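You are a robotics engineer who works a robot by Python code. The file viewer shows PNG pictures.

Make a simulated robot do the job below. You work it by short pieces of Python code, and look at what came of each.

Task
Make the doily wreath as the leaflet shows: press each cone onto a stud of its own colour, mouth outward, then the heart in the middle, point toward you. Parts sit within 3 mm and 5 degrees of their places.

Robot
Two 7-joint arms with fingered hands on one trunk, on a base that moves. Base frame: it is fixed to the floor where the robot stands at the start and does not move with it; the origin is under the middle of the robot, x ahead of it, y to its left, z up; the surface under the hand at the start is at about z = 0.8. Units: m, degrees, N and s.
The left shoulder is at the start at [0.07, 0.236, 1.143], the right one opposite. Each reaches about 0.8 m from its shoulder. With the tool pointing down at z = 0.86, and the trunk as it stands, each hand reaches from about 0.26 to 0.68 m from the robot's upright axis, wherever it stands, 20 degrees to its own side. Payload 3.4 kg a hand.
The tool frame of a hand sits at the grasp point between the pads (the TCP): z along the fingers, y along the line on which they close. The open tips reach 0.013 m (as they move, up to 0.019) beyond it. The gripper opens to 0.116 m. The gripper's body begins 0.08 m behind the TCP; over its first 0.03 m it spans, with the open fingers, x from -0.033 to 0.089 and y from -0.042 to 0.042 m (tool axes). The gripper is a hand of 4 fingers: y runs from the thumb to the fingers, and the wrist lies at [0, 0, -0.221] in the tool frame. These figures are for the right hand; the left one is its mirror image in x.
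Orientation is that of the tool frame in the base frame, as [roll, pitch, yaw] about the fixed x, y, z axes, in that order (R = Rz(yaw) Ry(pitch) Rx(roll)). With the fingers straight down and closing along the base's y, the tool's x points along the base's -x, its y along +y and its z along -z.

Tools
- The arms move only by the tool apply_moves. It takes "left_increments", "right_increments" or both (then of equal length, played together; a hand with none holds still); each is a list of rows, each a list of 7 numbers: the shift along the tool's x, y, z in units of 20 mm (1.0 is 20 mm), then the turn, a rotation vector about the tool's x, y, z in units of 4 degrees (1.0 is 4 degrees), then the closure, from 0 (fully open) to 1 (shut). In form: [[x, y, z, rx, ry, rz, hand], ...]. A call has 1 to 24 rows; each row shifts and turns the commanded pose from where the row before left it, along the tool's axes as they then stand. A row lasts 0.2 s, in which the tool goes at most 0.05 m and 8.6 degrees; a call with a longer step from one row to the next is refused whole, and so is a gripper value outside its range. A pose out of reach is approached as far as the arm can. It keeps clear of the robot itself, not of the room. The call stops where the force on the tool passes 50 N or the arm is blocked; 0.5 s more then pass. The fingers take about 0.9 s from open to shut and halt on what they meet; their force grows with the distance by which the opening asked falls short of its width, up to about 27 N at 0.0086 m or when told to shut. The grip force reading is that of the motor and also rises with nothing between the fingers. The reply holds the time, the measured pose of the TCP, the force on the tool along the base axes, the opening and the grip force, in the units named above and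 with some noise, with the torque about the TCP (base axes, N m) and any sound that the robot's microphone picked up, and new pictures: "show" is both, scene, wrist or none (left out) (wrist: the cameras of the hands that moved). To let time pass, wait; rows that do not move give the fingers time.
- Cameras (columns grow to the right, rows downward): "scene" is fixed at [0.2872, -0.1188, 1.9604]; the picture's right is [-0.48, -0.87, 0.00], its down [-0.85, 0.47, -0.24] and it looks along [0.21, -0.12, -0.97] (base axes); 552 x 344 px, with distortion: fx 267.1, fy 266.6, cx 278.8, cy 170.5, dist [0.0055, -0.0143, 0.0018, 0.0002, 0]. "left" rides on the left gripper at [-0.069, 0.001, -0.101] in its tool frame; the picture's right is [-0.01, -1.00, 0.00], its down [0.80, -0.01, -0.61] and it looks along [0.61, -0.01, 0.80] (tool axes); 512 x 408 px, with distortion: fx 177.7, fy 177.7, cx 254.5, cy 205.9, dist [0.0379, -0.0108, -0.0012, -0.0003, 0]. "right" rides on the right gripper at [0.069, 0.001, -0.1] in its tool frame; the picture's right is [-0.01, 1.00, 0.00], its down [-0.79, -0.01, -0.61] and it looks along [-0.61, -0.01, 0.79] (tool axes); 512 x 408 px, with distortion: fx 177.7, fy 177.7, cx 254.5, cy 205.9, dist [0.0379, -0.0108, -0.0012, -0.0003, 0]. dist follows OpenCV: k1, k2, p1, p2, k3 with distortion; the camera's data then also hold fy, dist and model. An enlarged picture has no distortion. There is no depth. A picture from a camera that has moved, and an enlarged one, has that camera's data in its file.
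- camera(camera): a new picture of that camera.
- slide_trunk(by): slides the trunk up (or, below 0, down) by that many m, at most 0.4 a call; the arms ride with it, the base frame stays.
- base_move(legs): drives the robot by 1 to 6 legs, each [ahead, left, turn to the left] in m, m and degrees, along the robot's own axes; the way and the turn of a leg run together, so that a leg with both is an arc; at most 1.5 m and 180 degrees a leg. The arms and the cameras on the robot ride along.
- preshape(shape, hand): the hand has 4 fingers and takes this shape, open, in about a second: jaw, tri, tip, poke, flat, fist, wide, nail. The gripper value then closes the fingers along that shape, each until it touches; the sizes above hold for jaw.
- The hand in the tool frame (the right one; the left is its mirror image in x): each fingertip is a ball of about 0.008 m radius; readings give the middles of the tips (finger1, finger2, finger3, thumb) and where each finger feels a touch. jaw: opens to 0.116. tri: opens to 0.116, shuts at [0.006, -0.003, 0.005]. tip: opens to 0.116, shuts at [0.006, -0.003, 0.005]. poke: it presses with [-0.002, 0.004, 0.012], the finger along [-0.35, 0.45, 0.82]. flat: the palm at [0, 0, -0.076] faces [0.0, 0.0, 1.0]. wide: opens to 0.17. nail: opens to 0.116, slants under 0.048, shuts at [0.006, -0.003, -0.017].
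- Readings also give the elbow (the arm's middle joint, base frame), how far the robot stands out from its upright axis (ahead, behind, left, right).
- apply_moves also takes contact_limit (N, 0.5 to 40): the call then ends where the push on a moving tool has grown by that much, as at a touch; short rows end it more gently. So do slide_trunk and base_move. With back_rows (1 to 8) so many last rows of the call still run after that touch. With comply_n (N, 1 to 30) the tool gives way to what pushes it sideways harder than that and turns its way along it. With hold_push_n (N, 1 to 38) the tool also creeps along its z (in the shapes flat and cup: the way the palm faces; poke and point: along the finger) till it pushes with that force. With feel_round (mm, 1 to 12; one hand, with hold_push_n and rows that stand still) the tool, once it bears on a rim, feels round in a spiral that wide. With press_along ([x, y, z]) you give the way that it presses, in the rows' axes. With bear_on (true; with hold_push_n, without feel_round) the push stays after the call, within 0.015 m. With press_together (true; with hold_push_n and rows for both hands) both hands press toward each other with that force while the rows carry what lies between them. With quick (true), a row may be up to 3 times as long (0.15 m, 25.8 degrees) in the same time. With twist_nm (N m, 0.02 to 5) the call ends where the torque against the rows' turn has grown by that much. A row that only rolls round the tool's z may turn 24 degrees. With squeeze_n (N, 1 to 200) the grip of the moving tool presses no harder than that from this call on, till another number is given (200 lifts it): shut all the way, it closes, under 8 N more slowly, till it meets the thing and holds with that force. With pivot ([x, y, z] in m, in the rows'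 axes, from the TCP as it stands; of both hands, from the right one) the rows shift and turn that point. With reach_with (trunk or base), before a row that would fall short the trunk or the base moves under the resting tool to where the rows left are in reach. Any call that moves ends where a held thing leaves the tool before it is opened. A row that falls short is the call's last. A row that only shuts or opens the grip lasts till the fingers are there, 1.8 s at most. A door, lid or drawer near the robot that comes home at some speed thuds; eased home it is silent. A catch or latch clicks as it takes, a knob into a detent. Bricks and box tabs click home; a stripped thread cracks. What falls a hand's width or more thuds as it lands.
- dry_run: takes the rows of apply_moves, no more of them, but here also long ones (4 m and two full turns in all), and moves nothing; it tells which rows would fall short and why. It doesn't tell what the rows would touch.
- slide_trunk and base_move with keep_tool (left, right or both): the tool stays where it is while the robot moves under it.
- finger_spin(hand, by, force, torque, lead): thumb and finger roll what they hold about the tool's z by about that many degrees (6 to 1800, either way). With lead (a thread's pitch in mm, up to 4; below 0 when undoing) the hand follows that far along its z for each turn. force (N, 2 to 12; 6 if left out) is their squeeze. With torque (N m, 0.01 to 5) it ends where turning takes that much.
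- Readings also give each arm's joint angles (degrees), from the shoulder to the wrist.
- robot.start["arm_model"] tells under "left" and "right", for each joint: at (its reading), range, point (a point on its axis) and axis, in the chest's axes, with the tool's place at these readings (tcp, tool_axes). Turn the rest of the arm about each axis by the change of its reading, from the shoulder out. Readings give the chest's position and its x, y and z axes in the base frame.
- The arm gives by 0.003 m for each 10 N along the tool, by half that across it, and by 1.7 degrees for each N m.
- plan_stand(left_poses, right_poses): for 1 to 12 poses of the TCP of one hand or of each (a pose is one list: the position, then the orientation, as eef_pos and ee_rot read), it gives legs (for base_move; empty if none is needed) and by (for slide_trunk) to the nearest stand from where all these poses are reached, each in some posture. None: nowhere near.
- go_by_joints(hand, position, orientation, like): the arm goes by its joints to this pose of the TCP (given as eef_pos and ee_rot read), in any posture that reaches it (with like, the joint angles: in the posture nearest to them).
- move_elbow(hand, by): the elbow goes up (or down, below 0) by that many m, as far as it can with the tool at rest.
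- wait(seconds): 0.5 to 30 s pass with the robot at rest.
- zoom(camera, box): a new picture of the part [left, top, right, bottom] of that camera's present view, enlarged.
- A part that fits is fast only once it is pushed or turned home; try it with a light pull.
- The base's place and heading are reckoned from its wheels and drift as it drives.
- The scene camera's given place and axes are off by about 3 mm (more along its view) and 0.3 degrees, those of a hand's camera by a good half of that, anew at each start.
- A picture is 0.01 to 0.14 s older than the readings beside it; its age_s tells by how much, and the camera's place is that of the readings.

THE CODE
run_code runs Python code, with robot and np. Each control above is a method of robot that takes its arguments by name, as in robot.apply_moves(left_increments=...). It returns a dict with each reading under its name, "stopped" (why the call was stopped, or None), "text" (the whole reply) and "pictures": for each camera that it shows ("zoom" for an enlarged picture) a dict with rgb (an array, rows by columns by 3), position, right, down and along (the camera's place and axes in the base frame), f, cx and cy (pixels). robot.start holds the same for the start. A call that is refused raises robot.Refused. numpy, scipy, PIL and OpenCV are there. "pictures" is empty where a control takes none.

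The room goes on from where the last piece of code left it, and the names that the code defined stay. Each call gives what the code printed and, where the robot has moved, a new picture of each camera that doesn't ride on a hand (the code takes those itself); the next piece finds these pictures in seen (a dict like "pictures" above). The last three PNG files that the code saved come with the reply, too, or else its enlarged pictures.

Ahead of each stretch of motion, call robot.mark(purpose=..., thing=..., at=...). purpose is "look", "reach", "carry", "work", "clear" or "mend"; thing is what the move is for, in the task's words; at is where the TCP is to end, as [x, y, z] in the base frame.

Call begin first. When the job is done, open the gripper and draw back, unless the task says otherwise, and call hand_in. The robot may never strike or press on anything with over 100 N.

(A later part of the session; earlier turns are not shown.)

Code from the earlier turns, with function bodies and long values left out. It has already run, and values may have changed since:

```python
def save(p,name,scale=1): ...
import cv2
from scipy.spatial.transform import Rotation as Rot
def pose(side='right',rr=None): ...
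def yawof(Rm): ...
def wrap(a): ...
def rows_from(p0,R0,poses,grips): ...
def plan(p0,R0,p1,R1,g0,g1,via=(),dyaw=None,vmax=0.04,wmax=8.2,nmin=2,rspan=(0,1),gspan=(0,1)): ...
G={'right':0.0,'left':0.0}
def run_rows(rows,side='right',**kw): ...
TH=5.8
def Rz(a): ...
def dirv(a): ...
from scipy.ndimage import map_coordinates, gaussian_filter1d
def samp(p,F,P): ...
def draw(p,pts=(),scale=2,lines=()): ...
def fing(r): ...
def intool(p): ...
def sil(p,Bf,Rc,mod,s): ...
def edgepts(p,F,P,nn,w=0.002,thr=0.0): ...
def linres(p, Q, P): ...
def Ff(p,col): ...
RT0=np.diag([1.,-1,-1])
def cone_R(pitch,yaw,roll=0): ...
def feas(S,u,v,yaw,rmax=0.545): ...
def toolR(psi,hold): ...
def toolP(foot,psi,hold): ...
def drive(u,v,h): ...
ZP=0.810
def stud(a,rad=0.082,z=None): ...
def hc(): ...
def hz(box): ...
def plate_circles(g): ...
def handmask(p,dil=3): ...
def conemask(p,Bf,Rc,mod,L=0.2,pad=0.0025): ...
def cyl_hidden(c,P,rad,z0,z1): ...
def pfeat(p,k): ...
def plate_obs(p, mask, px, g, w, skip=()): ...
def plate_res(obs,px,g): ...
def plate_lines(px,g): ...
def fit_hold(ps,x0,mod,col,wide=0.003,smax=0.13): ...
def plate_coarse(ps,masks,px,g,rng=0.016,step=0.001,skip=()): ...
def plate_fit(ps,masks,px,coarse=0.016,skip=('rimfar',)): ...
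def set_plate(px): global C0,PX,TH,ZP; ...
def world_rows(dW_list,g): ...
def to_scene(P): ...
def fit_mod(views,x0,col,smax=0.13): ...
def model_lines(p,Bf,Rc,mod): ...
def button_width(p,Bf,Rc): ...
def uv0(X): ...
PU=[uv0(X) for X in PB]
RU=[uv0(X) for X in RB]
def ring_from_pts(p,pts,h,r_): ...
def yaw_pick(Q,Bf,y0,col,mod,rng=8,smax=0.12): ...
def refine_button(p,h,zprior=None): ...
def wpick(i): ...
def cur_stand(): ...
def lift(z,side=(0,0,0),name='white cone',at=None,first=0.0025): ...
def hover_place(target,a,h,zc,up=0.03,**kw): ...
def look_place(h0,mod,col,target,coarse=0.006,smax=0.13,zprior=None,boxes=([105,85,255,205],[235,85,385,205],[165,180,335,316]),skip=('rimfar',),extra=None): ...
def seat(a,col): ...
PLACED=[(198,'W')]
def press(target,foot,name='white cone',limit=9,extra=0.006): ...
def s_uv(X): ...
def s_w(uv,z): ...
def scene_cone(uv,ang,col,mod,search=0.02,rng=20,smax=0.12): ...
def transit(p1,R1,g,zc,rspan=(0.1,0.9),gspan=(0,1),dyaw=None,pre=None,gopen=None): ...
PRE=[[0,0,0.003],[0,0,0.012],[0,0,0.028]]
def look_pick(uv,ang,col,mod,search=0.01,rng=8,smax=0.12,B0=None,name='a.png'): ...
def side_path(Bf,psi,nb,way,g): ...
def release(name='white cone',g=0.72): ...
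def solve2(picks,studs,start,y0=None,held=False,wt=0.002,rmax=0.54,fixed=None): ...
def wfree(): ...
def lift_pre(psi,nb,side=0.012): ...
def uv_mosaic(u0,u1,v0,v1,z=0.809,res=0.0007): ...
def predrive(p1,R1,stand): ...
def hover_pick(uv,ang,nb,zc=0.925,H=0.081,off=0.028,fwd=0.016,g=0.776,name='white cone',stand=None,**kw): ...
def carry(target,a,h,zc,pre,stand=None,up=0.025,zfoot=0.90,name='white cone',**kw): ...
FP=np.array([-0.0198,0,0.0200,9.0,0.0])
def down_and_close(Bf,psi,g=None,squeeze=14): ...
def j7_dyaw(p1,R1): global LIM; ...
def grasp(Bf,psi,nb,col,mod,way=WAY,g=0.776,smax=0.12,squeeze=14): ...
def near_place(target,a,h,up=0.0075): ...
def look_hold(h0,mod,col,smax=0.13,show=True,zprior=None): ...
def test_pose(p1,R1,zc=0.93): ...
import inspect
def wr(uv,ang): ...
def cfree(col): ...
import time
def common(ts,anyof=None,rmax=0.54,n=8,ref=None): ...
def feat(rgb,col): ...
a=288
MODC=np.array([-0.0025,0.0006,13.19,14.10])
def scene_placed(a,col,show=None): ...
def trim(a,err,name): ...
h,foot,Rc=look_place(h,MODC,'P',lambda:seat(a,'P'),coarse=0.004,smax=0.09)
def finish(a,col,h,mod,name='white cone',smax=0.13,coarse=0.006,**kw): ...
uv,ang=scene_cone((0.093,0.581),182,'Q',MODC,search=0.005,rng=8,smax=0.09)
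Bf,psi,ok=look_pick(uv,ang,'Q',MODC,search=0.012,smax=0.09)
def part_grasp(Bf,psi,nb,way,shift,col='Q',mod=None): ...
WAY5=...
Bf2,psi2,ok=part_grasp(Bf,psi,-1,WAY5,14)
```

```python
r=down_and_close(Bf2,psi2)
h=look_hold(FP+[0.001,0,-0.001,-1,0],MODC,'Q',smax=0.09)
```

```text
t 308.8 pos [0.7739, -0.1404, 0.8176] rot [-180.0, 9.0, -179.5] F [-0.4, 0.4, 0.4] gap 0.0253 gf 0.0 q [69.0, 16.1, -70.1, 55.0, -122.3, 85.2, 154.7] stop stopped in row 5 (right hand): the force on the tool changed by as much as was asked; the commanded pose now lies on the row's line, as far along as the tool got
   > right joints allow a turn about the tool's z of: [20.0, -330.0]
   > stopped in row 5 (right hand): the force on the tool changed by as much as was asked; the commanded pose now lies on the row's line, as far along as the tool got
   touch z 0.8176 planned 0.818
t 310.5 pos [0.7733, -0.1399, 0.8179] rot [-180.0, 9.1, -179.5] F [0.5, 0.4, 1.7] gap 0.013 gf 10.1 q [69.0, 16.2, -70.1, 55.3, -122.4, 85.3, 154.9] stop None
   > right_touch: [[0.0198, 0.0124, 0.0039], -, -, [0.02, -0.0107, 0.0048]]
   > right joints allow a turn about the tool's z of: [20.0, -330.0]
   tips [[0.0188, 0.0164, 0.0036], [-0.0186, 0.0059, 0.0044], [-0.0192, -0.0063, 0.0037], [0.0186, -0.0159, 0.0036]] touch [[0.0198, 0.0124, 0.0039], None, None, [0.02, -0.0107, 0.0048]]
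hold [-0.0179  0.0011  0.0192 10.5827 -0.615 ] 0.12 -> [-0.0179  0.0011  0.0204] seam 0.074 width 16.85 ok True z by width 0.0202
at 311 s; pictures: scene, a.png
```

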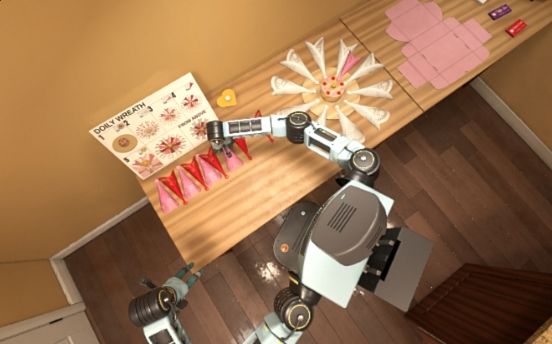

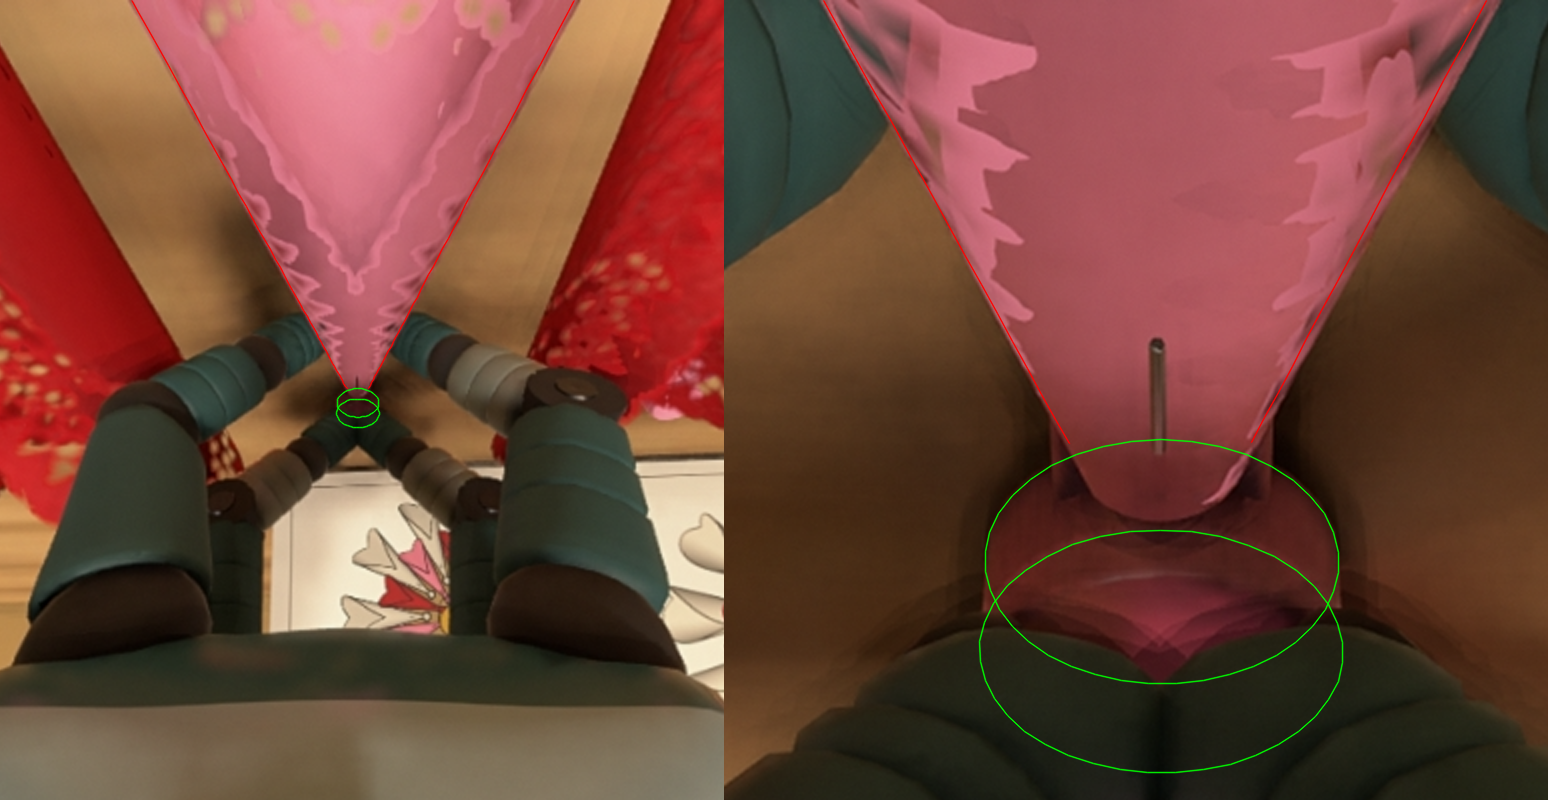

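```python
def cone_sph(foot,Rc,L):
    s=np.linspace(0.01,L-0.012,14)+0.003; ax=np.array([np.cos(np.radians(14.1)),0,np.sin(np.radians(14.1))])
    return foot+(np.outer(s,ax)+[-0.003,0,0.0006])@Rc.T, s*np.sin(np.radians(13.2))
def placed_sph():
    C=[];Rr=[]
    for aa,cc in PLACED:
        c,r_=cone_sph(seat(aa,cc),Rz(aa+TH),0.2 if cc=='W' else 0.15); C.append(c); Rr.append(r_)
    C.append(np.array([stud(0,0,ZP+z) for z in (0.06,0.07)])); Rr.append([0.011,0.011])
    return np.vstack(C),np.concatenate(Rr)
def hand_sph(p,Rm,g):
    t=0.066-0.058*g; P=[];rr=[]
    for x in (0.019,-0.019):
        for sg in (1,-1):
            for dy,z,r_ in ((0,0.005,0.008),(0.011,-0.010,0.009),(0.022,-0.025,0.010),(0.032,-0.04,0.012),(0.03,-0.06,0.013)): P.append([x,sg*(t+dy),z]); rr.append(r_)
    return p+np.array(P)@Rm.T,np.array(rr)
def clear_path(poses,gr,h=None,skip=0):
    C,Rr=placed_sph(); out=[]
    for (p,Rm),g in list(zip(poses,gr))[skip:]:
        c,r_=hand_sph(p,Rm,min(g,0.83) if h is not None else g)
        if h is not None: c2,r2=cone_sph(p+Rm@h[:3],Rm@cone_R(*h[3:]),0.15); c=np.vstack([c,c2]); r_=np.r_[r_,r2]
        out.append((np.linalg.norm(c[:,None]-C[None],axis=2)-r_[:,None]-Rr[None]).min())
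    return np.round(np.array(out)*1000).astype(int)
def transit(p1,R1,g,zc,rspan=(0.1,0.9),gspan=(0,1),dyaw=None,pre=None,gopen=None,held=None,dry=False):
    p0,R0=pose(); head=[]; ps_=p0; g0=G['right'] if gopen is None else gopen
    if pre is not None:
        head=[(p0+np.array(d),R0) for d in pre]; ps_=head[-1][0]
    dy=j7_dyaw(p1,R1) if dyaw is None else dyaw
    via=[np.r_[ps_[:2],zc+max(0,zc-ps_[2])*0.7],np.r_[(ps_[:2]+p1[:2])/2,zc],np.r_[p1[:2],zc+max(0,zc-p1[2])*0.9]]
    poses,gr=plan(ps_,R0,np.array(p1),R1,g0,g,via,dy,0.045,rspan=rspan,gspan=gspan)
    poses=head+poses; gr=[g0]*len(head)+gr
    cl=clear_path(poses,gr,held); print('clear',np.minimum(cl,99))
    k=max(1,int(np.ceil(len(poses)/24))); sub=poses[::-1][::k][::-1]
    t=robot.dry_run(right_increments=rows_from(p0,R0,sub,[g]*len(sub)))['text'].split('\n')[0]; print(len(poses),'rows;',t)
    if dry: return
    if not t.startswith('every'): raise RuntimeError('out of reach')
    if cl[len(head):].min()<4: raise RuntimeError('too close')
    return run_rows(rows_from(p0,R0,poses,gr))
a=0
r=carry(seat(a,'P'),a,h,0.96,lift_pre(psi2,-1,0.0),up=0.03,name='pink cone',held=h)
h,foot,Rc=look_place(h,MODC,'P',lambda:seat(a,'P'),coarse=0.012,smax=0.09)
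```

```text
turn 183 [ 72.  76. -68.  46. -97. 101. -95.] 0.0
clear [99 99 99 99 99 99 99 99 99 99 97 77 66 64 70 73 72 76 79 82 86 92 91 86 81 69 61 49 38]
29 rows; every row is in reach
t 318.3 pos [0.8054, -0.7073, 0.9076] rot [-179.7, 10.7, 3.6] F [-0.8, 0.2, -0.8] gap 0.013 gf 6.3 q [65.8, 76.1, -58.0, 47.3, -100.4, 102.9, -94.9] stop None
   > right_touch: [[0.0203, 0.0108, 0.003], -, -, [0.02, -0.0102, 0.0037]]
   > right joints allow a turn about the tool's z of: [260.0, -70.0]
   tips [[0.0189, 0.0154, 0.0034], [-0.019, 0.0044, 0.0031], [-0.0192, -0.0042, 0.0042], [0.0191, -0.016, 0.0042]] touch [[0.0203, 0.0108, 0.003], None, None, [0.02, -0.0102, 0.0037]]
hold [-0.0166  0.0011  0.0205 11.9102  0.1313] 0.23 -> [-0.017   0.0011  0.021 ] seam 0.046 width 16.75 ok True z by width 0.0217
plate [ 0.7404 -0.7112  0.8097  3.0886] 0.011 75 moved [ 2.1 -0.   0.2]
foot - stud (along, left, up) mm [ 2.46 -0.84 27.37] cone yaw rel plate 0.6 pitch 1.2 roll 0.3
at 318 s; pictures: scene, a.png
```

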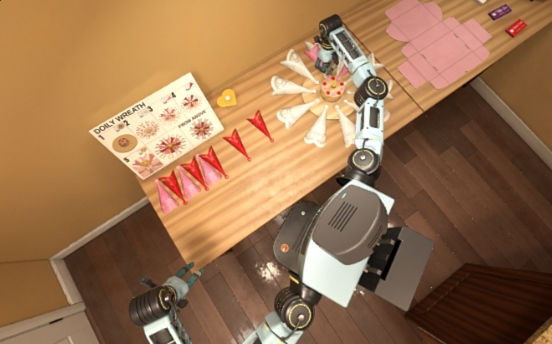

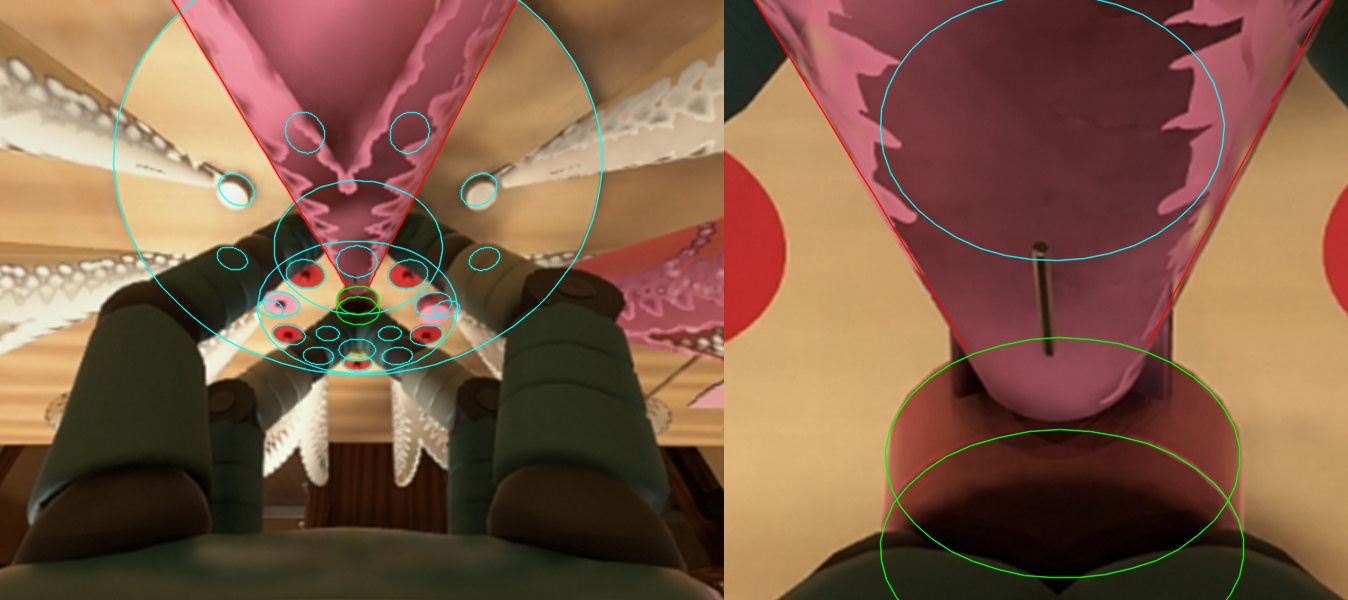

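```python
SPIN=0.
AXC=np.array([np.cos(np.radians(14.1)),0,np.sin(np.radians(14.1))])
def cone_R(pitch,yaw,spin=None):
    sp=SPIN if spin is None else spin
    return RT0@Rz(yaw)@Rot.from_euler('y',-pitch,degrees=True).as_matrix()@Rot.from_rotvec(AXC*np.radians(sp)).as_matrix()
def spin_of(h,mod,col,show=None):
    zz=intool(robot.zoom(camera='right',box=[222,150,282,198])['pictures']['zoom']); f=zz['rgb'].astype(float)+4
    St=cv2.GaussianBlur(f[...,1]/f[...,0],(0,0),1.0)
    h1,e=fit_hold([zz],h,mod,col,0.001,0.034); y0=h1
    al=np.radians(mod[2]); ell=np.linspace(0.013,0.026,40); top=np.array([mod[0],0,mod[1]])+np.outer(ell,[np.cos(np.radians(mod[3])+al),0,np.sin(np.radians(mod[3])+al)])
    sps=np.arange(-20,20.1,0.25); V=np.array([samp(zz,St,y0[:3]+top@cone_R(y0[3],y0[4],s).T) for s in sps]); V=V-np.median(V,0); sc=V.mean(1); k=sc.argmax(); w=np.clip(sc-0.4*sc[k],0,None)*(abs(sps-sps[k])<8); s=(w*sps).sum()/w.sum()
    if show: save(draw(zz,lines=[(y0[:3]+top@cone_R(y0[3],y0[4],s).T,(0,255,0))]+model_lines(zz,y0[:3],cone_R(y0[3],y0[4],s),mod)),show)
    return s,sc[k]
print(spin_of(h,MODC,'P','a.png'))
```

```text
(np.float64(4.886620607745103), np.float64(0.01020393998721017))
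at 318 s; pictures: a.png
```

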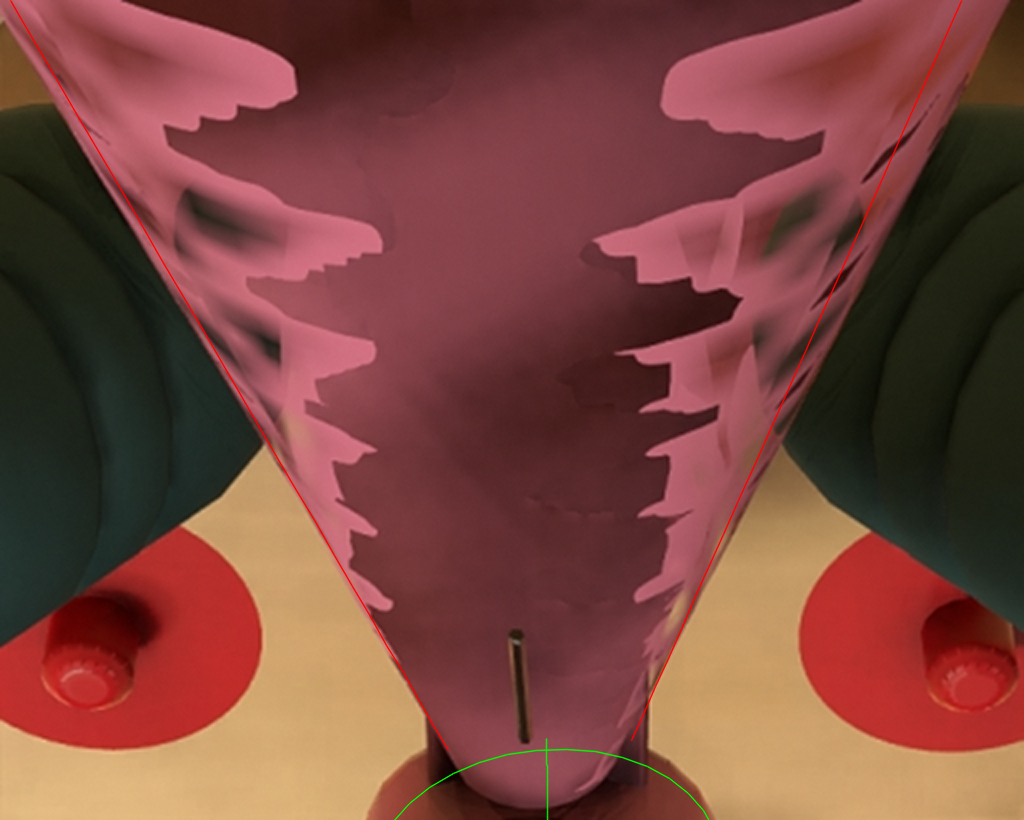

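```python
def spin_of(h,mod,col,show=None):
    zz=intool(robot.zoom(camera='right',box=[222,160,282,208])['pictures']['zoom']); f=zz['rgb'].astype(float)+4
    St=cv2.GaussianBlur(f[...,1]/f[...,0],(0,0),1.0); F=Ff(zz,'Q' if col=='P' else col); y0=np.array(h,float); s_=np.linspace(0.019,0.027,24)
    Rc=cone_R(*y0[3:5]); off=[]
    for P,nn in sil(zz,y0[:3],Rc,mod,s_):
        ds=np.linspace(-0.0009,0.0009,61); V=samp(zz,F,P[:,None,:]+ds[None,:,None]*nn); g=-gaussian_filter1d(V,1.5,axis=1,order=1); off.append(np.median(ds[g.argmax(1)]))
    dy=(off[0]-off[1])/2*np.sign(sil(zz,y0[:3],Rc,mod,s_)[0][1][1]); y0[1]+=dy
    al=np.radians(mod[2]); ell=np.linspace(0.024,0.036,50); top=np.array([mod[0],0,mod[1]])+np.outer(ell,[np.cos(np.radians(mod[3])+al),0,np.sin(np.radians(mod[3])+al)])
    sps=np.arange(-20,20.1,0.25); V=np.array([samp(zz,St,y0[:3]+top@cone_R(y0[3],y0[4],s).T) for s in sps]); V=V-np.median(V,0); sc=V.mean(1); k=sc.argmax(); w=np.clip(sc-0.3*sc[k],0,None)*(abs(sps-sps[k])<7); s=(w*sps).sum()/w.sum()
    if show: save(draw(zz,lines=[(y0[:3]+top@cone_R(y0[3],y0[4],s).T,(0,255,0))]+model_lines(zz,y0[:3],cone_R(y0[3],y0[4],s),mod)),show)
    return round(s,1),round(sc[k],3),np.round(np.array(off)*1000,2)
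print(spin_of(h,MODC,'P','a.png'))
```

```text
(np.float64(-1.9), np.float64(0.113), array([0.09, 0.09]))
at 318 s; pictures: a.png
```

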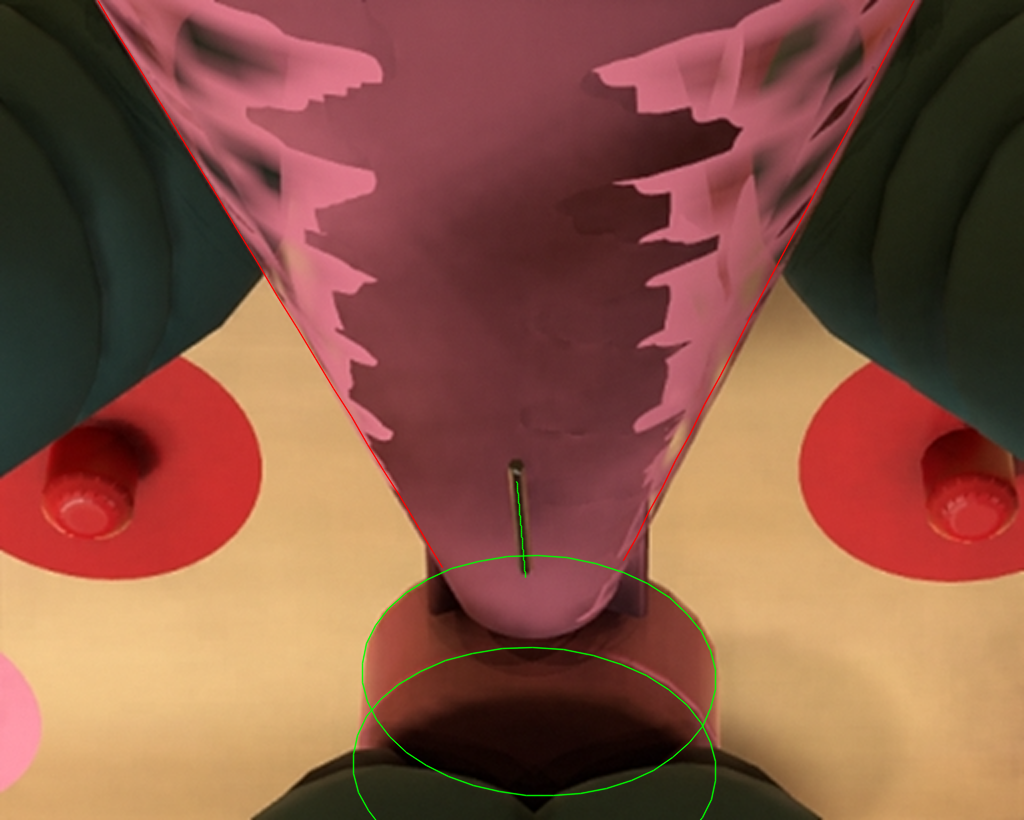

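```python
def release(name='white cone',g=0.72):
    global SPIN; SPIN=0.
    robot.mark(purpose='clear',thing=name,at=[float(v) for v in pose()[0]+[0,0,0.03]])
    r=run_rows([[0,0,0,0,0,0,0.78]]+world_rows([[0,0,0.0015]],g)); fing(r); return r
SPIN=-1.5
h,foot,ok=finish(a,'P',h,MODC,name='pink cone',smax=0.09)
print(spin_of(h,MODC,'P'))
save(uv_mosaic(-0.12,0.16,0.3,0.97,res=0.0005),'m.png')
```

```text
t 319.4 pos [0.8018, -0.7054, 0.8888] rot [-178.2, 11.8, 4.0] F [0.2, -1.0, 0.3] gap 0.0123 gf 6.6 q [63.6, 75.0, -58.3, 44.9, -98.5, 101.4, -96.3] stop None
   > right_touch: [[0.0199, 0.011, 0.0034], -, -, [0.02, -0.0113, 0.0041]]
   > right joints allow a turn about the tool's z of: [270.0, -70.0]
hold [-0.0187  0.001   0.0209 10.3329  0.3817] 0.13 -> [-0.017   0.0012  0.021 ] seam 0.057 width 17.00 ok True z by width 0.0213
plate [ 0.74   -0.7103  0.81    3.2585] 0.031 108 moved [-0.5  0.9  0.2]
foot - stud (along, left, up) mm [-0.92  0.56  8.75] cone yaw rel plate 0.4 pitch -1.5 roll 0.4
t 322.2 pos [0.8025, -0.7069, 0.8799] rot [-178.3, 11.9, 3.9] F [-1.2, 0.9, 2.3] gap 0.013 gf 14.3 q [62.9, 74.1, -58.5, 43.2, -98.5, 100.3, -97.2] stop stopped in row 12 (right hand): the force on the tool changed by as much as was asked; the commanded pose now lies on the row's line, as far along as the tool got
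   > right_touch: [[0.02, 0.0103, 0.0029], -, -, [0.0197, -0.0107, 0.003]]
   > right joints allow a turn about the tool's z of: [270.0, -70.0]
   > heard: snap
   > stopped in row 12 (right hand): the force on the tool changed by as much as was asked; the commanded pose now lies on the row's line, as far along as the tool got
   tips [[0.0182, 0.0156, 0.0035], [-0.0195, 0.0061, 0.0029], [-0.0194, -0.0054, 0.0029], [0.0191, -0.0159, 0.0043]] touch [[0.02, 0.0103, 0.0029], None, None, [0.0197, -0.0107, 0.003]]
SNAP True
hold [-0.0183  0.0004  0.0208 10.9333 -0.7011] 0.12 -> [-0.0163  0.0008  0.0202] seam 0.084 width 17.05 ok True z by width 0.0208
plate [ 0.7404 -0.7106  0.8101  3.0732] 0.049 126 moved [ 0.5 -0.3  0.2]
foot - stud (along, left, up) mm [ 0.07 -0.14  0.34] cone yaw rel plate 359.5 pitch -1.0 roll 0.1
(np.float64(-2.4), np.float64(0.165), array([0.24, 0.63]))
at 322 s; pictures: scene, a.png, m.png
```

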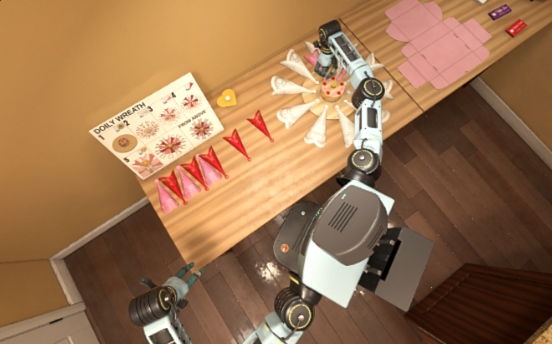

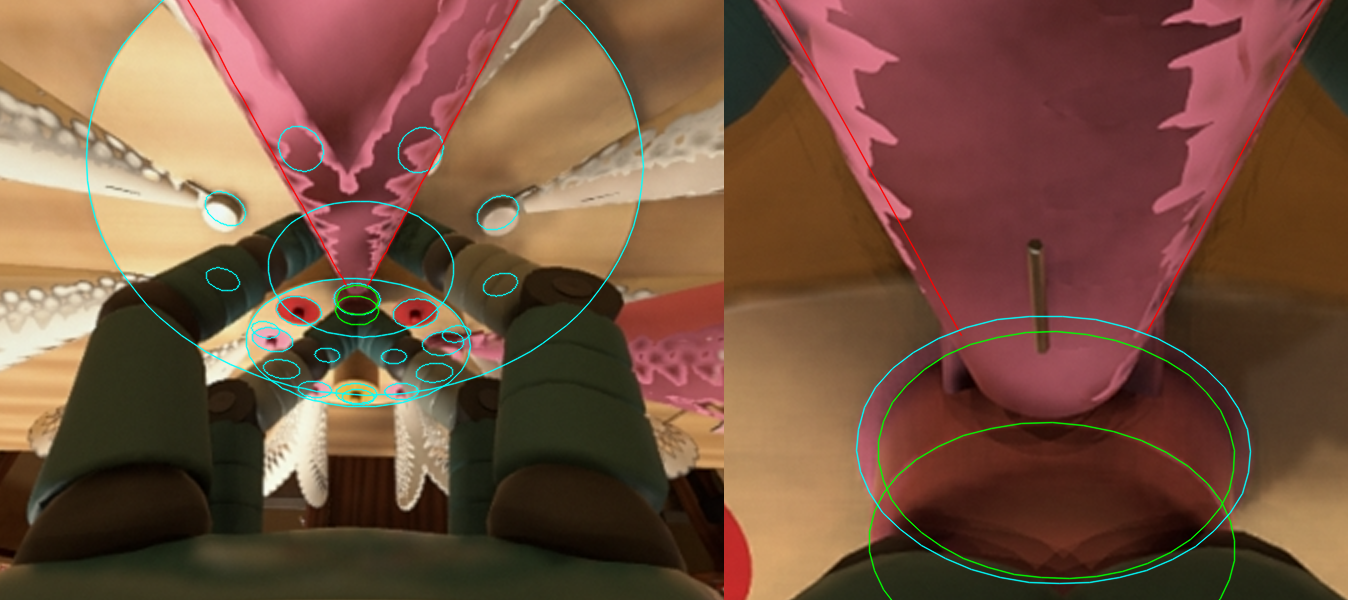

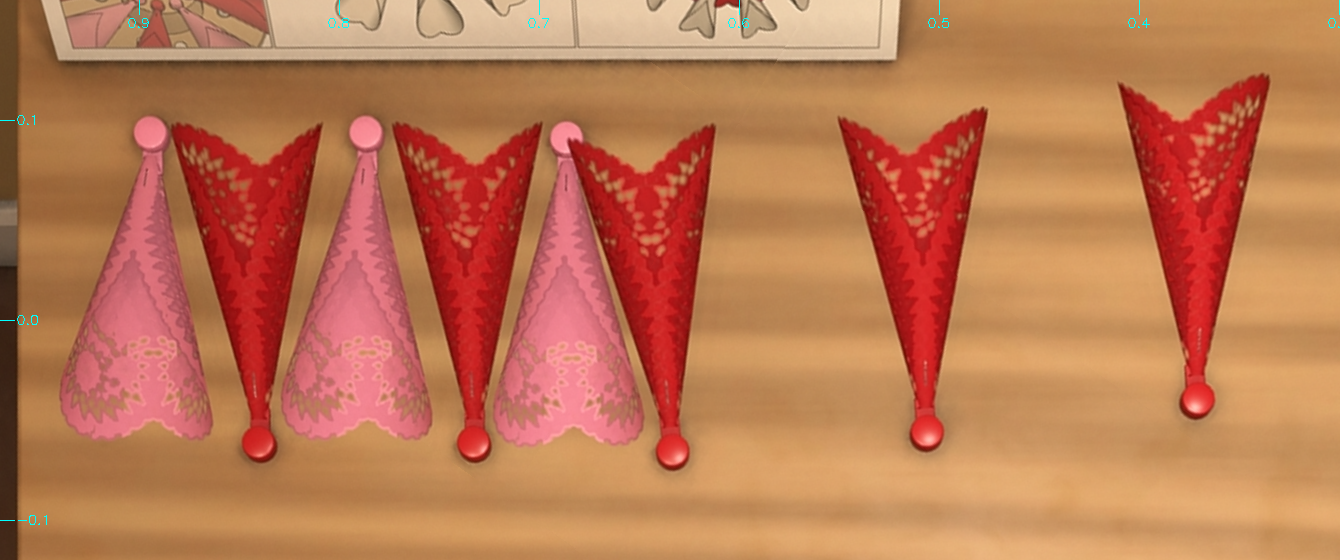

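```python
RC=[scene_cone(g_,a_,'R',MODC,search=0.007,rng=10,smax=0.1) for g_,a_ in [(RU[0],0),((-0.057,0.506),0),((-0.066,0.633),4),(RU[3],0),(RU[4],0)]]
uv,ang=scene_cone((0.091,0.6865),181,'Q',MODC,search=0.005,rng=8,smax=0.09)
src=inspect.getsource(solve2).replace("studs[k][2]!=fixed[i]","studs[k][2] not in fixed[i]").replace("print('cost',round(cur[m][0][j],2))","cost=round(cur[m][0][j],2)\n    if quiet: return cost\n    print('cost',cost)").replace("fixed=None)","fixed=None,quiet=False)").replace('def solve2','def solve3')
exec(src)
import itertools
pk=[wr(uv,ang),wr(PU[3],180),wr(PU[4],180)]; pa=[t[2] for t in cfree('P')]; ra=[t[2] for t in cfree('R')]
fx={i:(pa if i<3 else ra) for i in range(8)}; res_=[]
t0=time.time()
for perm in [(4,3,2,1,0),(0,1,2,3,4),(2,3,4,1,0),(1,2,3,4,0),(3,4,2,1,0),(1,0,2,3,4),(2,1,0,3,4),(2,4,3,1,0)]:
    res_.append((solve3(pk+[wr(*RC[i]) for i in perm],cfree('P')+cfree('R'),cur_stand(),fixed=fx,rmax=0.548,quiet=True),perm))
print(sorted(res_),time.time()-t0); perm=sorted(res_)[0][1]
solve3(pk+[wr(*RC[i]) for i in perm],cfree('P')+cfree('R'),cur_stand(),fixed=fx,rmax=0.548)
```

```text
scene: uv [-0.0393  0.3718] ang 1.8 score 0.3
scene: uv [-0.0561  0.5073] ang 2.5 score 0.3
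scene: uv [-0.0663  0.6344] ang 4.5 score 0.31
scene: uv [-0.0636  0.7329] ang 0.8 score 0.31
scene: uv [-0.0638  0.8401] ang 1.0 score 0.31
scene: uv [0.092  0.6862] ang 180.5 score 0.3
[(np.float64(4.84), (2, 3, 4, 1, 0)), (np.float64(4.86), (2, 4, 3, 1, 0)), (np.float64(4.86), (3, 4, 2, 1, 0)), (np.float64(4.97), (1, 2, 3, 4, 0)), (np.float64(5.06), (4, 3, 2, 1, 0)), (np.float64(5.11), (2, 1, 0, 3, 4)), (np.float64(5.12), (0, 1, 2, 3, 4)), (np.float64(5.12), (1, 0, 2, 3, 4))] 2.661024570465088
cost 4.84
pick [-0.54  0.55 20.  ] [  0.59  -0.07 148.9 ] -> stud 216 [-0.54  0.55 20.  ] [ 0.23 -0.73 27.68]
pick [-0.54  0.65 20.  ] [  0.59  -0.07 148.74] -> stud 144 [-0.54  0.65 20.  ] [  0.23  -0.72 103.15]
pick [-0.56  0.65 40.  ] [  0.62  -0.2  154.72] -> stud 72 [-0.46  0.5  25.  ] [   0.27   -0.58 -147.34]
pick [-0.46  0.5  25.  ] [ 0.47 -0.06 -2.86] -> stud 36 [-0.46  0.5  25.  ] [   0.3    -0.63 -120.75]
pick [-0.46  0.5  25.  ] [ 0.51  0.02 -4.46] -> stud 324 [-0.46  0.5  25.  ] [  0.25  -0.73 -74.64]
pick [-0.48  0.55 30.  ] [  0.55   0.02 -12.43] -> stud 252 [-0.54  0.35 25.  ] [ 0.28 -0.62 24.57]
pick [-0.54  0.35 25.  ] [  0.56  -0.08 -19.46] -> stud 108 [-0.54  0.35 25.  ] [   0.35   -0.45 -154.52]
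pick [-0.54  0.35 25.  ] [  0.51  -0.21 -22.45] -> stud 180 [-0.54  0.35 25.  ] [  0.25  -0.5  119.15]
at 322 s; pictures: b.png
```

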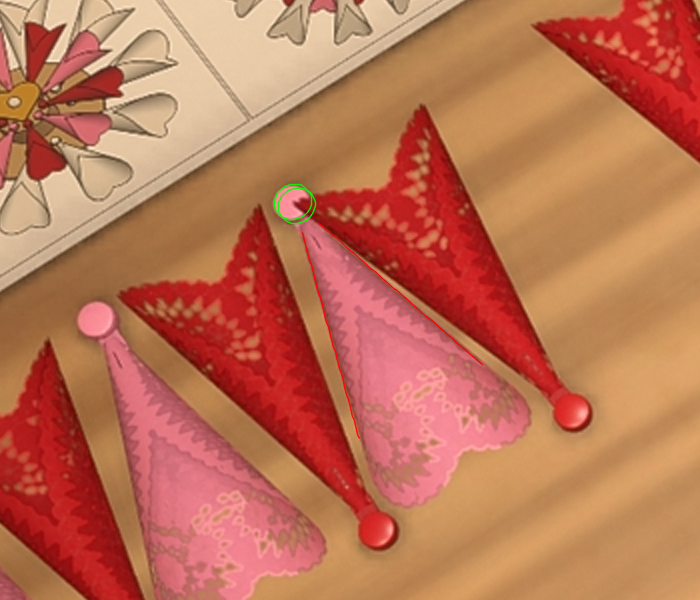

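```python
r=release('pink cone',g=0.75)
r=hover_pick(uv,ang,-1,H=0.088,off=0.001,fwd=0.012,g=0.95,pre=PRE,zc=0.96,name='pink cone',gspan=(0.5,0.9),stand=(-0.538,0.55,20))
Bf,psi,ok=look_pick(uv,ang,'Q',MODC,search=0.016,smax=0.09); print(ok)
```

```text
t 323.8 pos [0.8025, -0.7062, 0.8808] rot [-178.2, 11.7, 4.0] F [0.5, 0.3, 0.3] gap 0.03 gf 0.1 q [62.5, 74.6, -58.4, 44.3, -98.0, 100.2, -96.5] stop None
   > right joints allow a turn about the tool's z of: [270.0, -70.0]
   tips [[0.0189, 0.0222, 0.0046], [-0.0186, 0.0232, 0.0044], [-0.0187, -0.0227, 0.0041], [0.0193, -0.0229, 0.0051]] touch None
turn -174 [  88.    8.  -89.   48. -100.   84.  150.] 0.0
clear [ 3  4 13 24 37 47 61 79 87 82 78 73 66 62 66 81 99 99 99 99 99 99 99 99 99 99 99]
27 rows; every row is in reach
t 331.3 pos [0.7505, -0.0822, 0.9046] rot [-179.8, 8.7, -170.6] F [-0.1, 0.2, -0.4] gap 0.0067 gf 0.0 q [78.6, 6.6, -68.0, 48.8, -119.9, 92.9, 147.6] stop None
   > right joints allow a turn about the tool's z of: [30.0, -320.0]
base [0.1739, -0.1911, 23.3] wanted [ 0.1737 -0.1902] 23.07321856355883
t 333.5 pos [0.7884, -0.0171, 0.9028] rot [-179.6, 8.8, -176.3] F [-0.2, 0.4, -0.6] gap 0.0067 gf 0.1 q [78.6, 6.6, -68.0, 48.7, -119.9, 92.9, 147.6] stop None
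button [ 0.7892 -0.0149  0.8013] uv [0.0859 0.692 ] r 8.14 n 48 yaw rel 181.8
True
at 333 s; pictures: scene, a.png
```

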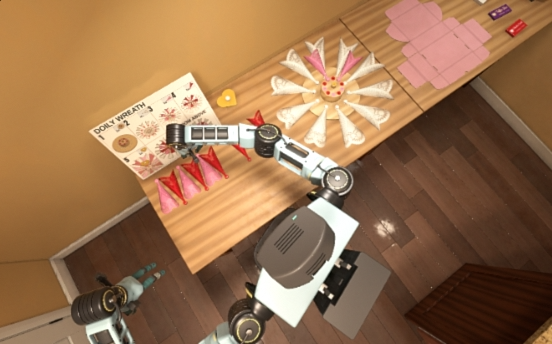

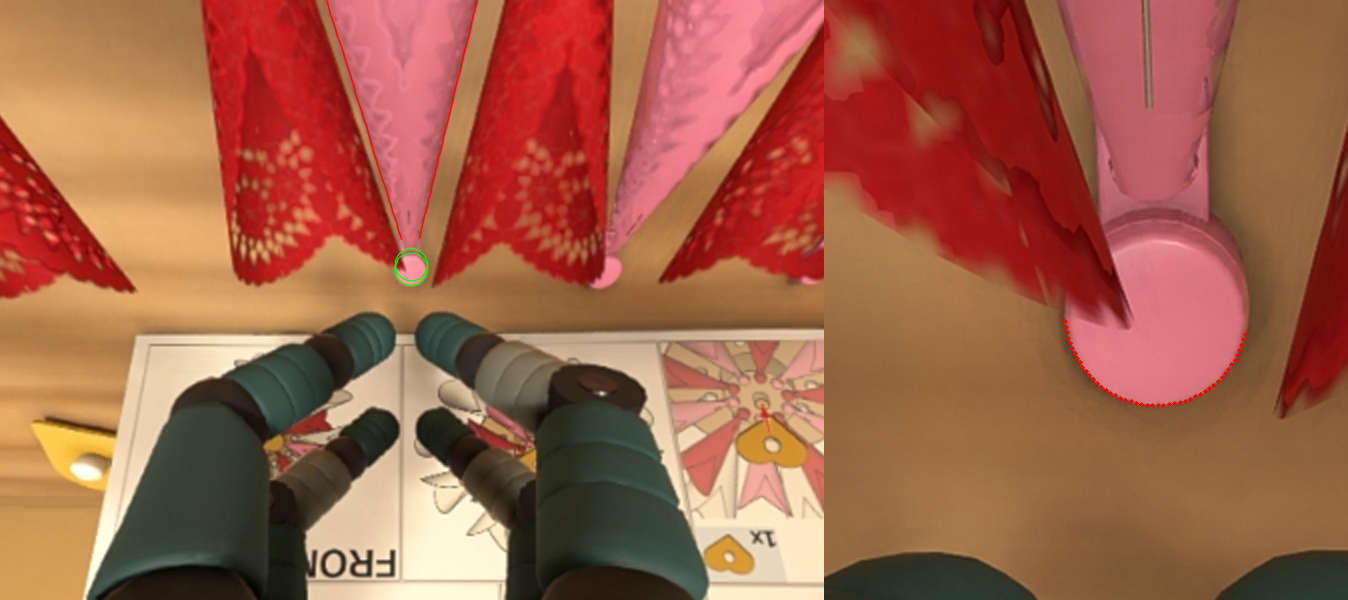

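```python
def part_grasp(Bf,psi,nb,way,shift,col='Q',mod=None,nfree=2):
    mod=MODC if mod is None else mod
    rows=side_path(Bf,psi,nb,[w[:3] for w in way],[(66-w[3])/58 for w in way]); t=robot.dry_run(right_increments=rows+[[0,0,0.5,0,0,0,rows[-1][6]]])['text']
    if not t.startswith('every'): raise RuntimeError(t)
    r=run_rows(rows[:nfree]); 
    r=run_rows(rows[nfree:],contact_limit=4); fing(r)
    if r['stopped']: print('STOPPED'); 
    out=look_pick(None,psi-TH+nb*shift*0.35,col,mod,search=0.012,B0=Bf-nb*shift/1000*dirv(psi+90),rng=9,name='b.png',smax=0.09)
    return out[0],out[1],out[2] and not r['stopped']
WAY6=[(2,74,10,10),(2,52,8,10),(-4,44,7,10),(-10,38,7,10),(-13,32,6,10),(-12,29,5,17),(-10,28,4,24),(-9,24,3,24),(-9,20,1,24),(-13,17,0,24),(-16,15,0,21)]
Bf2,psi2,ok=part_grasp(Bf,psi,-1,WAY6,15); print(ok)
```

```text
t 334.4 pos [0.7711, -0.0144, 0.8647] rot [180.0, 9.1, -175.4] F [-0.9, -0.1, -1.2] gap 0.0032 gf 0.0 q [73.9, 8.1, -69.7, 53.8, -121.3, 89.7, 150.4] stop None
   > right joints allow a turn about the tool's z of: [20.0, -320.0]
t 337.3 pos [0.7676, -0.0331, 0.8265] rot [-179.9, 9.0, -175.4] F [0.3, 0.7, 1.3] gap 0.0244 gf 0.1 q [69.2, 12.6, -71.0, 59.2, -122.6, 86.8, 151.9] stop None
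   > right_touch: [[0.0225, 0.0087, 0.0051], -, [-0.017, -0.0514, -0.031], [0.0214, -0.0115, 0.0058]]
   > right joints allow a turn about the tool's z of: [20.0, -320.0]
   tips [[0.0189, 0.016, 0.0021], [-0.019, 0.0136, 0.0021], [-0.019, -0.0141, 0.0017], [0.0192, -0.017, 0.0029]] touch [[0.0225, 0.0087, 0.0051], None, [-0.017, -0.0514, -0.031], [0.0214, -0.0115, 0.0058]]
button [ 0.7872 -0.0365  0.8013] uv [0.0828 0.6706] r 8.09 n 48 yaw rel 175.5
True
at 337 s; pictures: scene, b.png
```

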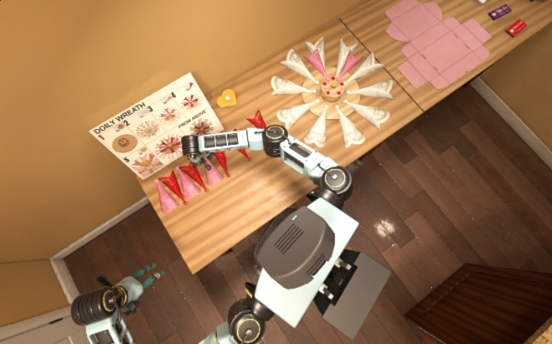

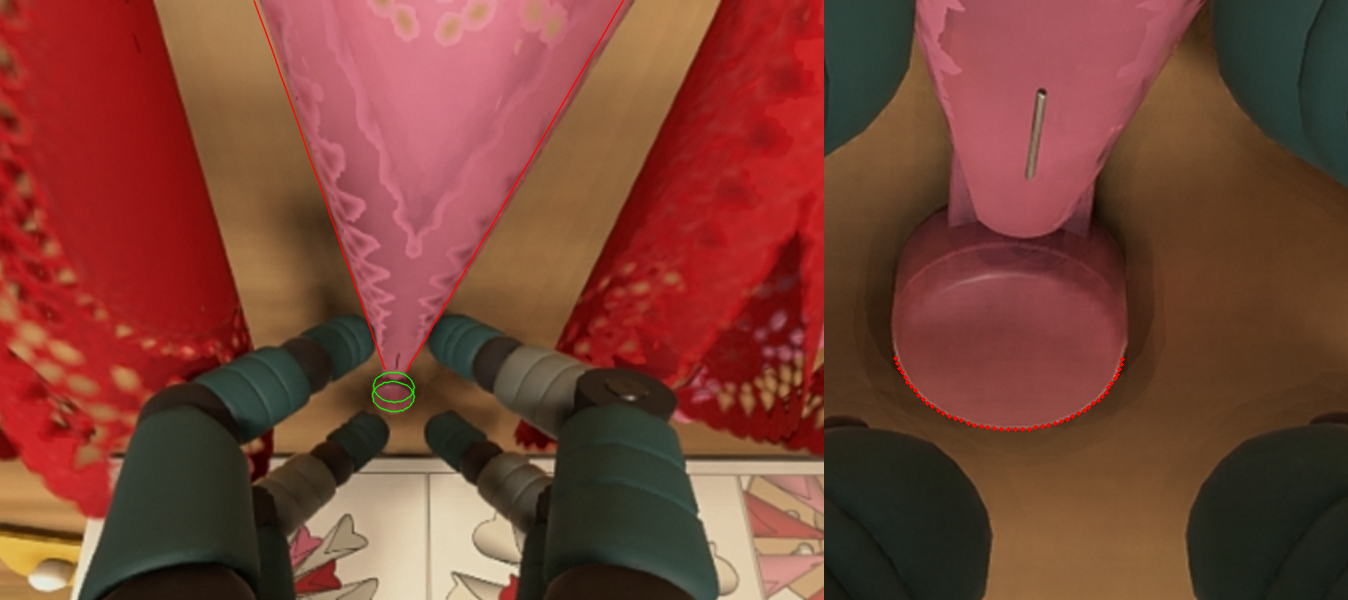

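```python
r=down_and_close(Bf2,psi2,g=0.73)
h=look_hold(FP+[0.001,0,-0.001,-1,0],MODC,'Q',smax=0.09); print(spin_of(h,MODC,'P'))
```

```text
t 338.8 pos [0.7643, -0.0361, 0.8181] rot [-179.8, 8.9, 179.0] F [-1.0, 0.3, -0.3] gap 0.0308 gf 0.0 q [68.3, 12.4, -71.1, 59.4, -123.6, 87.2, 158.1] stop stopped in row 5 (right hand): the force on the tool changed by as much as was asked; the commanded pose now lies on the row's line, as far along as the tool got
   > right joints allow a turn about the tool's z of: [20.0, -330.0]
   > stopped in row 5 (right hand): the force on the tool changed by as much as was asked; the commanded pose now lies on the row's line, as far along as the tool got
   touch z 0.8181 planned 0.818
t 340.6 pos [0.7641, -0.0359, 0.8183] rot [-179.8, 9.0, 179.0] F [0.5, 0.0, 0.6] gap 0.013 gf 5.7 q [68.4, 12.2, -71.0, 59.1, -123.6, 87.1, 157.9] stop None
   > right_touch: [[0.0198, 0.0113, 0.0041], [-0.0192, 0.0061, 0.011], [-0.0183, -0.0042, 0.011], [0.0195, -0.0117, 0.0045]]
   > right joints allow a turn about the tool's z of: [20.0, -330.0]
   tips [[0.0191, 0.0179, 0.0041], [-0.019, 0.0081, 0.0055], [-0.0187, -0.0055, 0.0053], [0.0186, -0.0179, 0.0038]] touch [[0.0198, 0.0113, 0.0041], [-0.0192, 0.0061, 0.011], [-0.0183, -0.0042, 0.011], [0.0195, -0.0117, 0.0045]]
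hold [-0.0188  0.002   0.019  10.2063  1.1957] 0.12 -> [-0.0195  0.002   0.0211] seam 0.073 width 16.80 ok True z by width 0.0203
(np.float64(-0.1), np.float64(0.148), array([0.33, 0.21]))
at 341 s; pictures: scene, a.png
```

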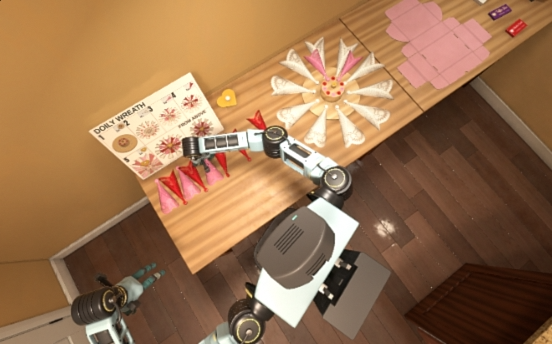

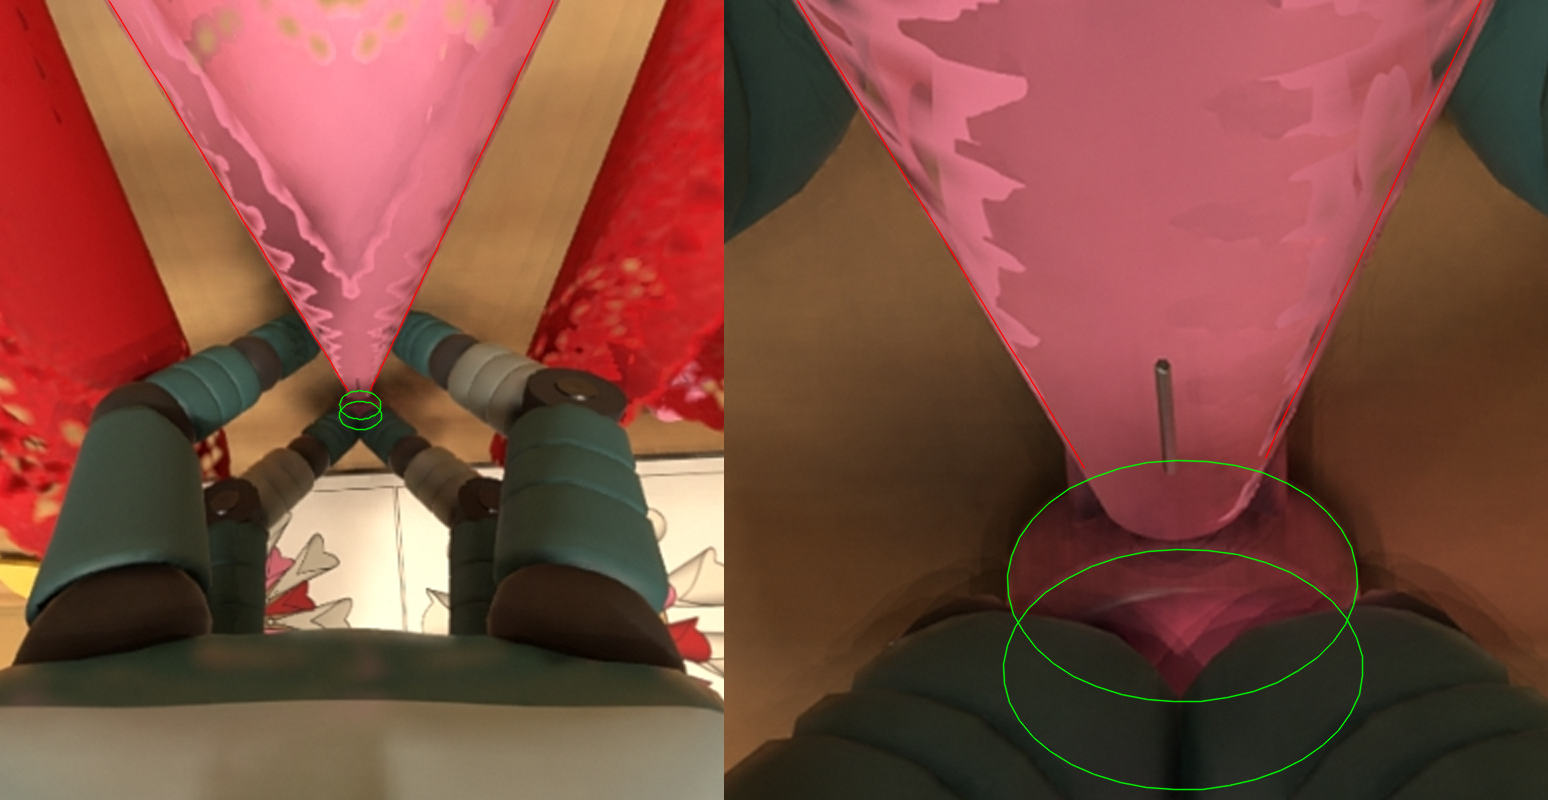

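```python
a=216
r=carry(seat(a,'P'),a,h,0.955,lift_pre(psi2,-1,0.0),up=0.03,name='pink cone',held=h)
h,foot,Rc=look_place(h,MODC,'P',lambda:seat(a,'P'),coarse=0.02,smax=0.09); print(spin_of(h,MODC,'P'))
```

```text
turn 39 [ 56. 110. -77.  65. -62.  73.  27.] 0.0
clear [99 99 99 99 99 99 99 99 99 99 99 96 70 56 53 60 76 94 88 67 50 46 39]
23 rows; every row is in reach
t 346.6 pos [0.6857, -0.7538, 0.902] rot [179.3, 10.4, -142.5] F [-0.3, 0.5, -0.1] gap 0.0126 gf 6.0 q [63.1, 110.8, -81.6, 67.1, -64.9, 73.7, 28.9] stop None
   > right_touch: [[0.0197, 0.0118, 0.0044], -, -, [0.0203, -0.0115, 0.0025]]
   > right joints allow a turn about the tool's z of: [150.0, -200.0]
   tips [[0.0192, 0.0172, 0.0039], [-0.0189, 0.0074, 0.0042], [-0.0189, -0.004, 0.0033], [0.0189, -0.0171, 0.0036]] touch [[0.0197, 0.0118, 0.0044], None, None, [0.0203, -0.0115, 0.0025]]
hold [-0.019   0.0016  0.0213 11.2131  0.808 ] 0.18 -> [-0.0197  0.001   0.0204] seam 0.034 width 16.28 ok False z by width 0.0206
plate [ 0.7396 -0.7061  0.8091  3.2044] 0.045 120 moved [-0.8  4.5 -1. ]
foot - stud (along, left, up) mm [ 6.77  2.36 23.44] cone yaw rel plate 215.2 pitch 0.8 roll -0.5
(np.float64(2.3), np.float64(0.069), array([-0.6 , -0.84]))
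at 347 s; pictures: scene, a.png
```

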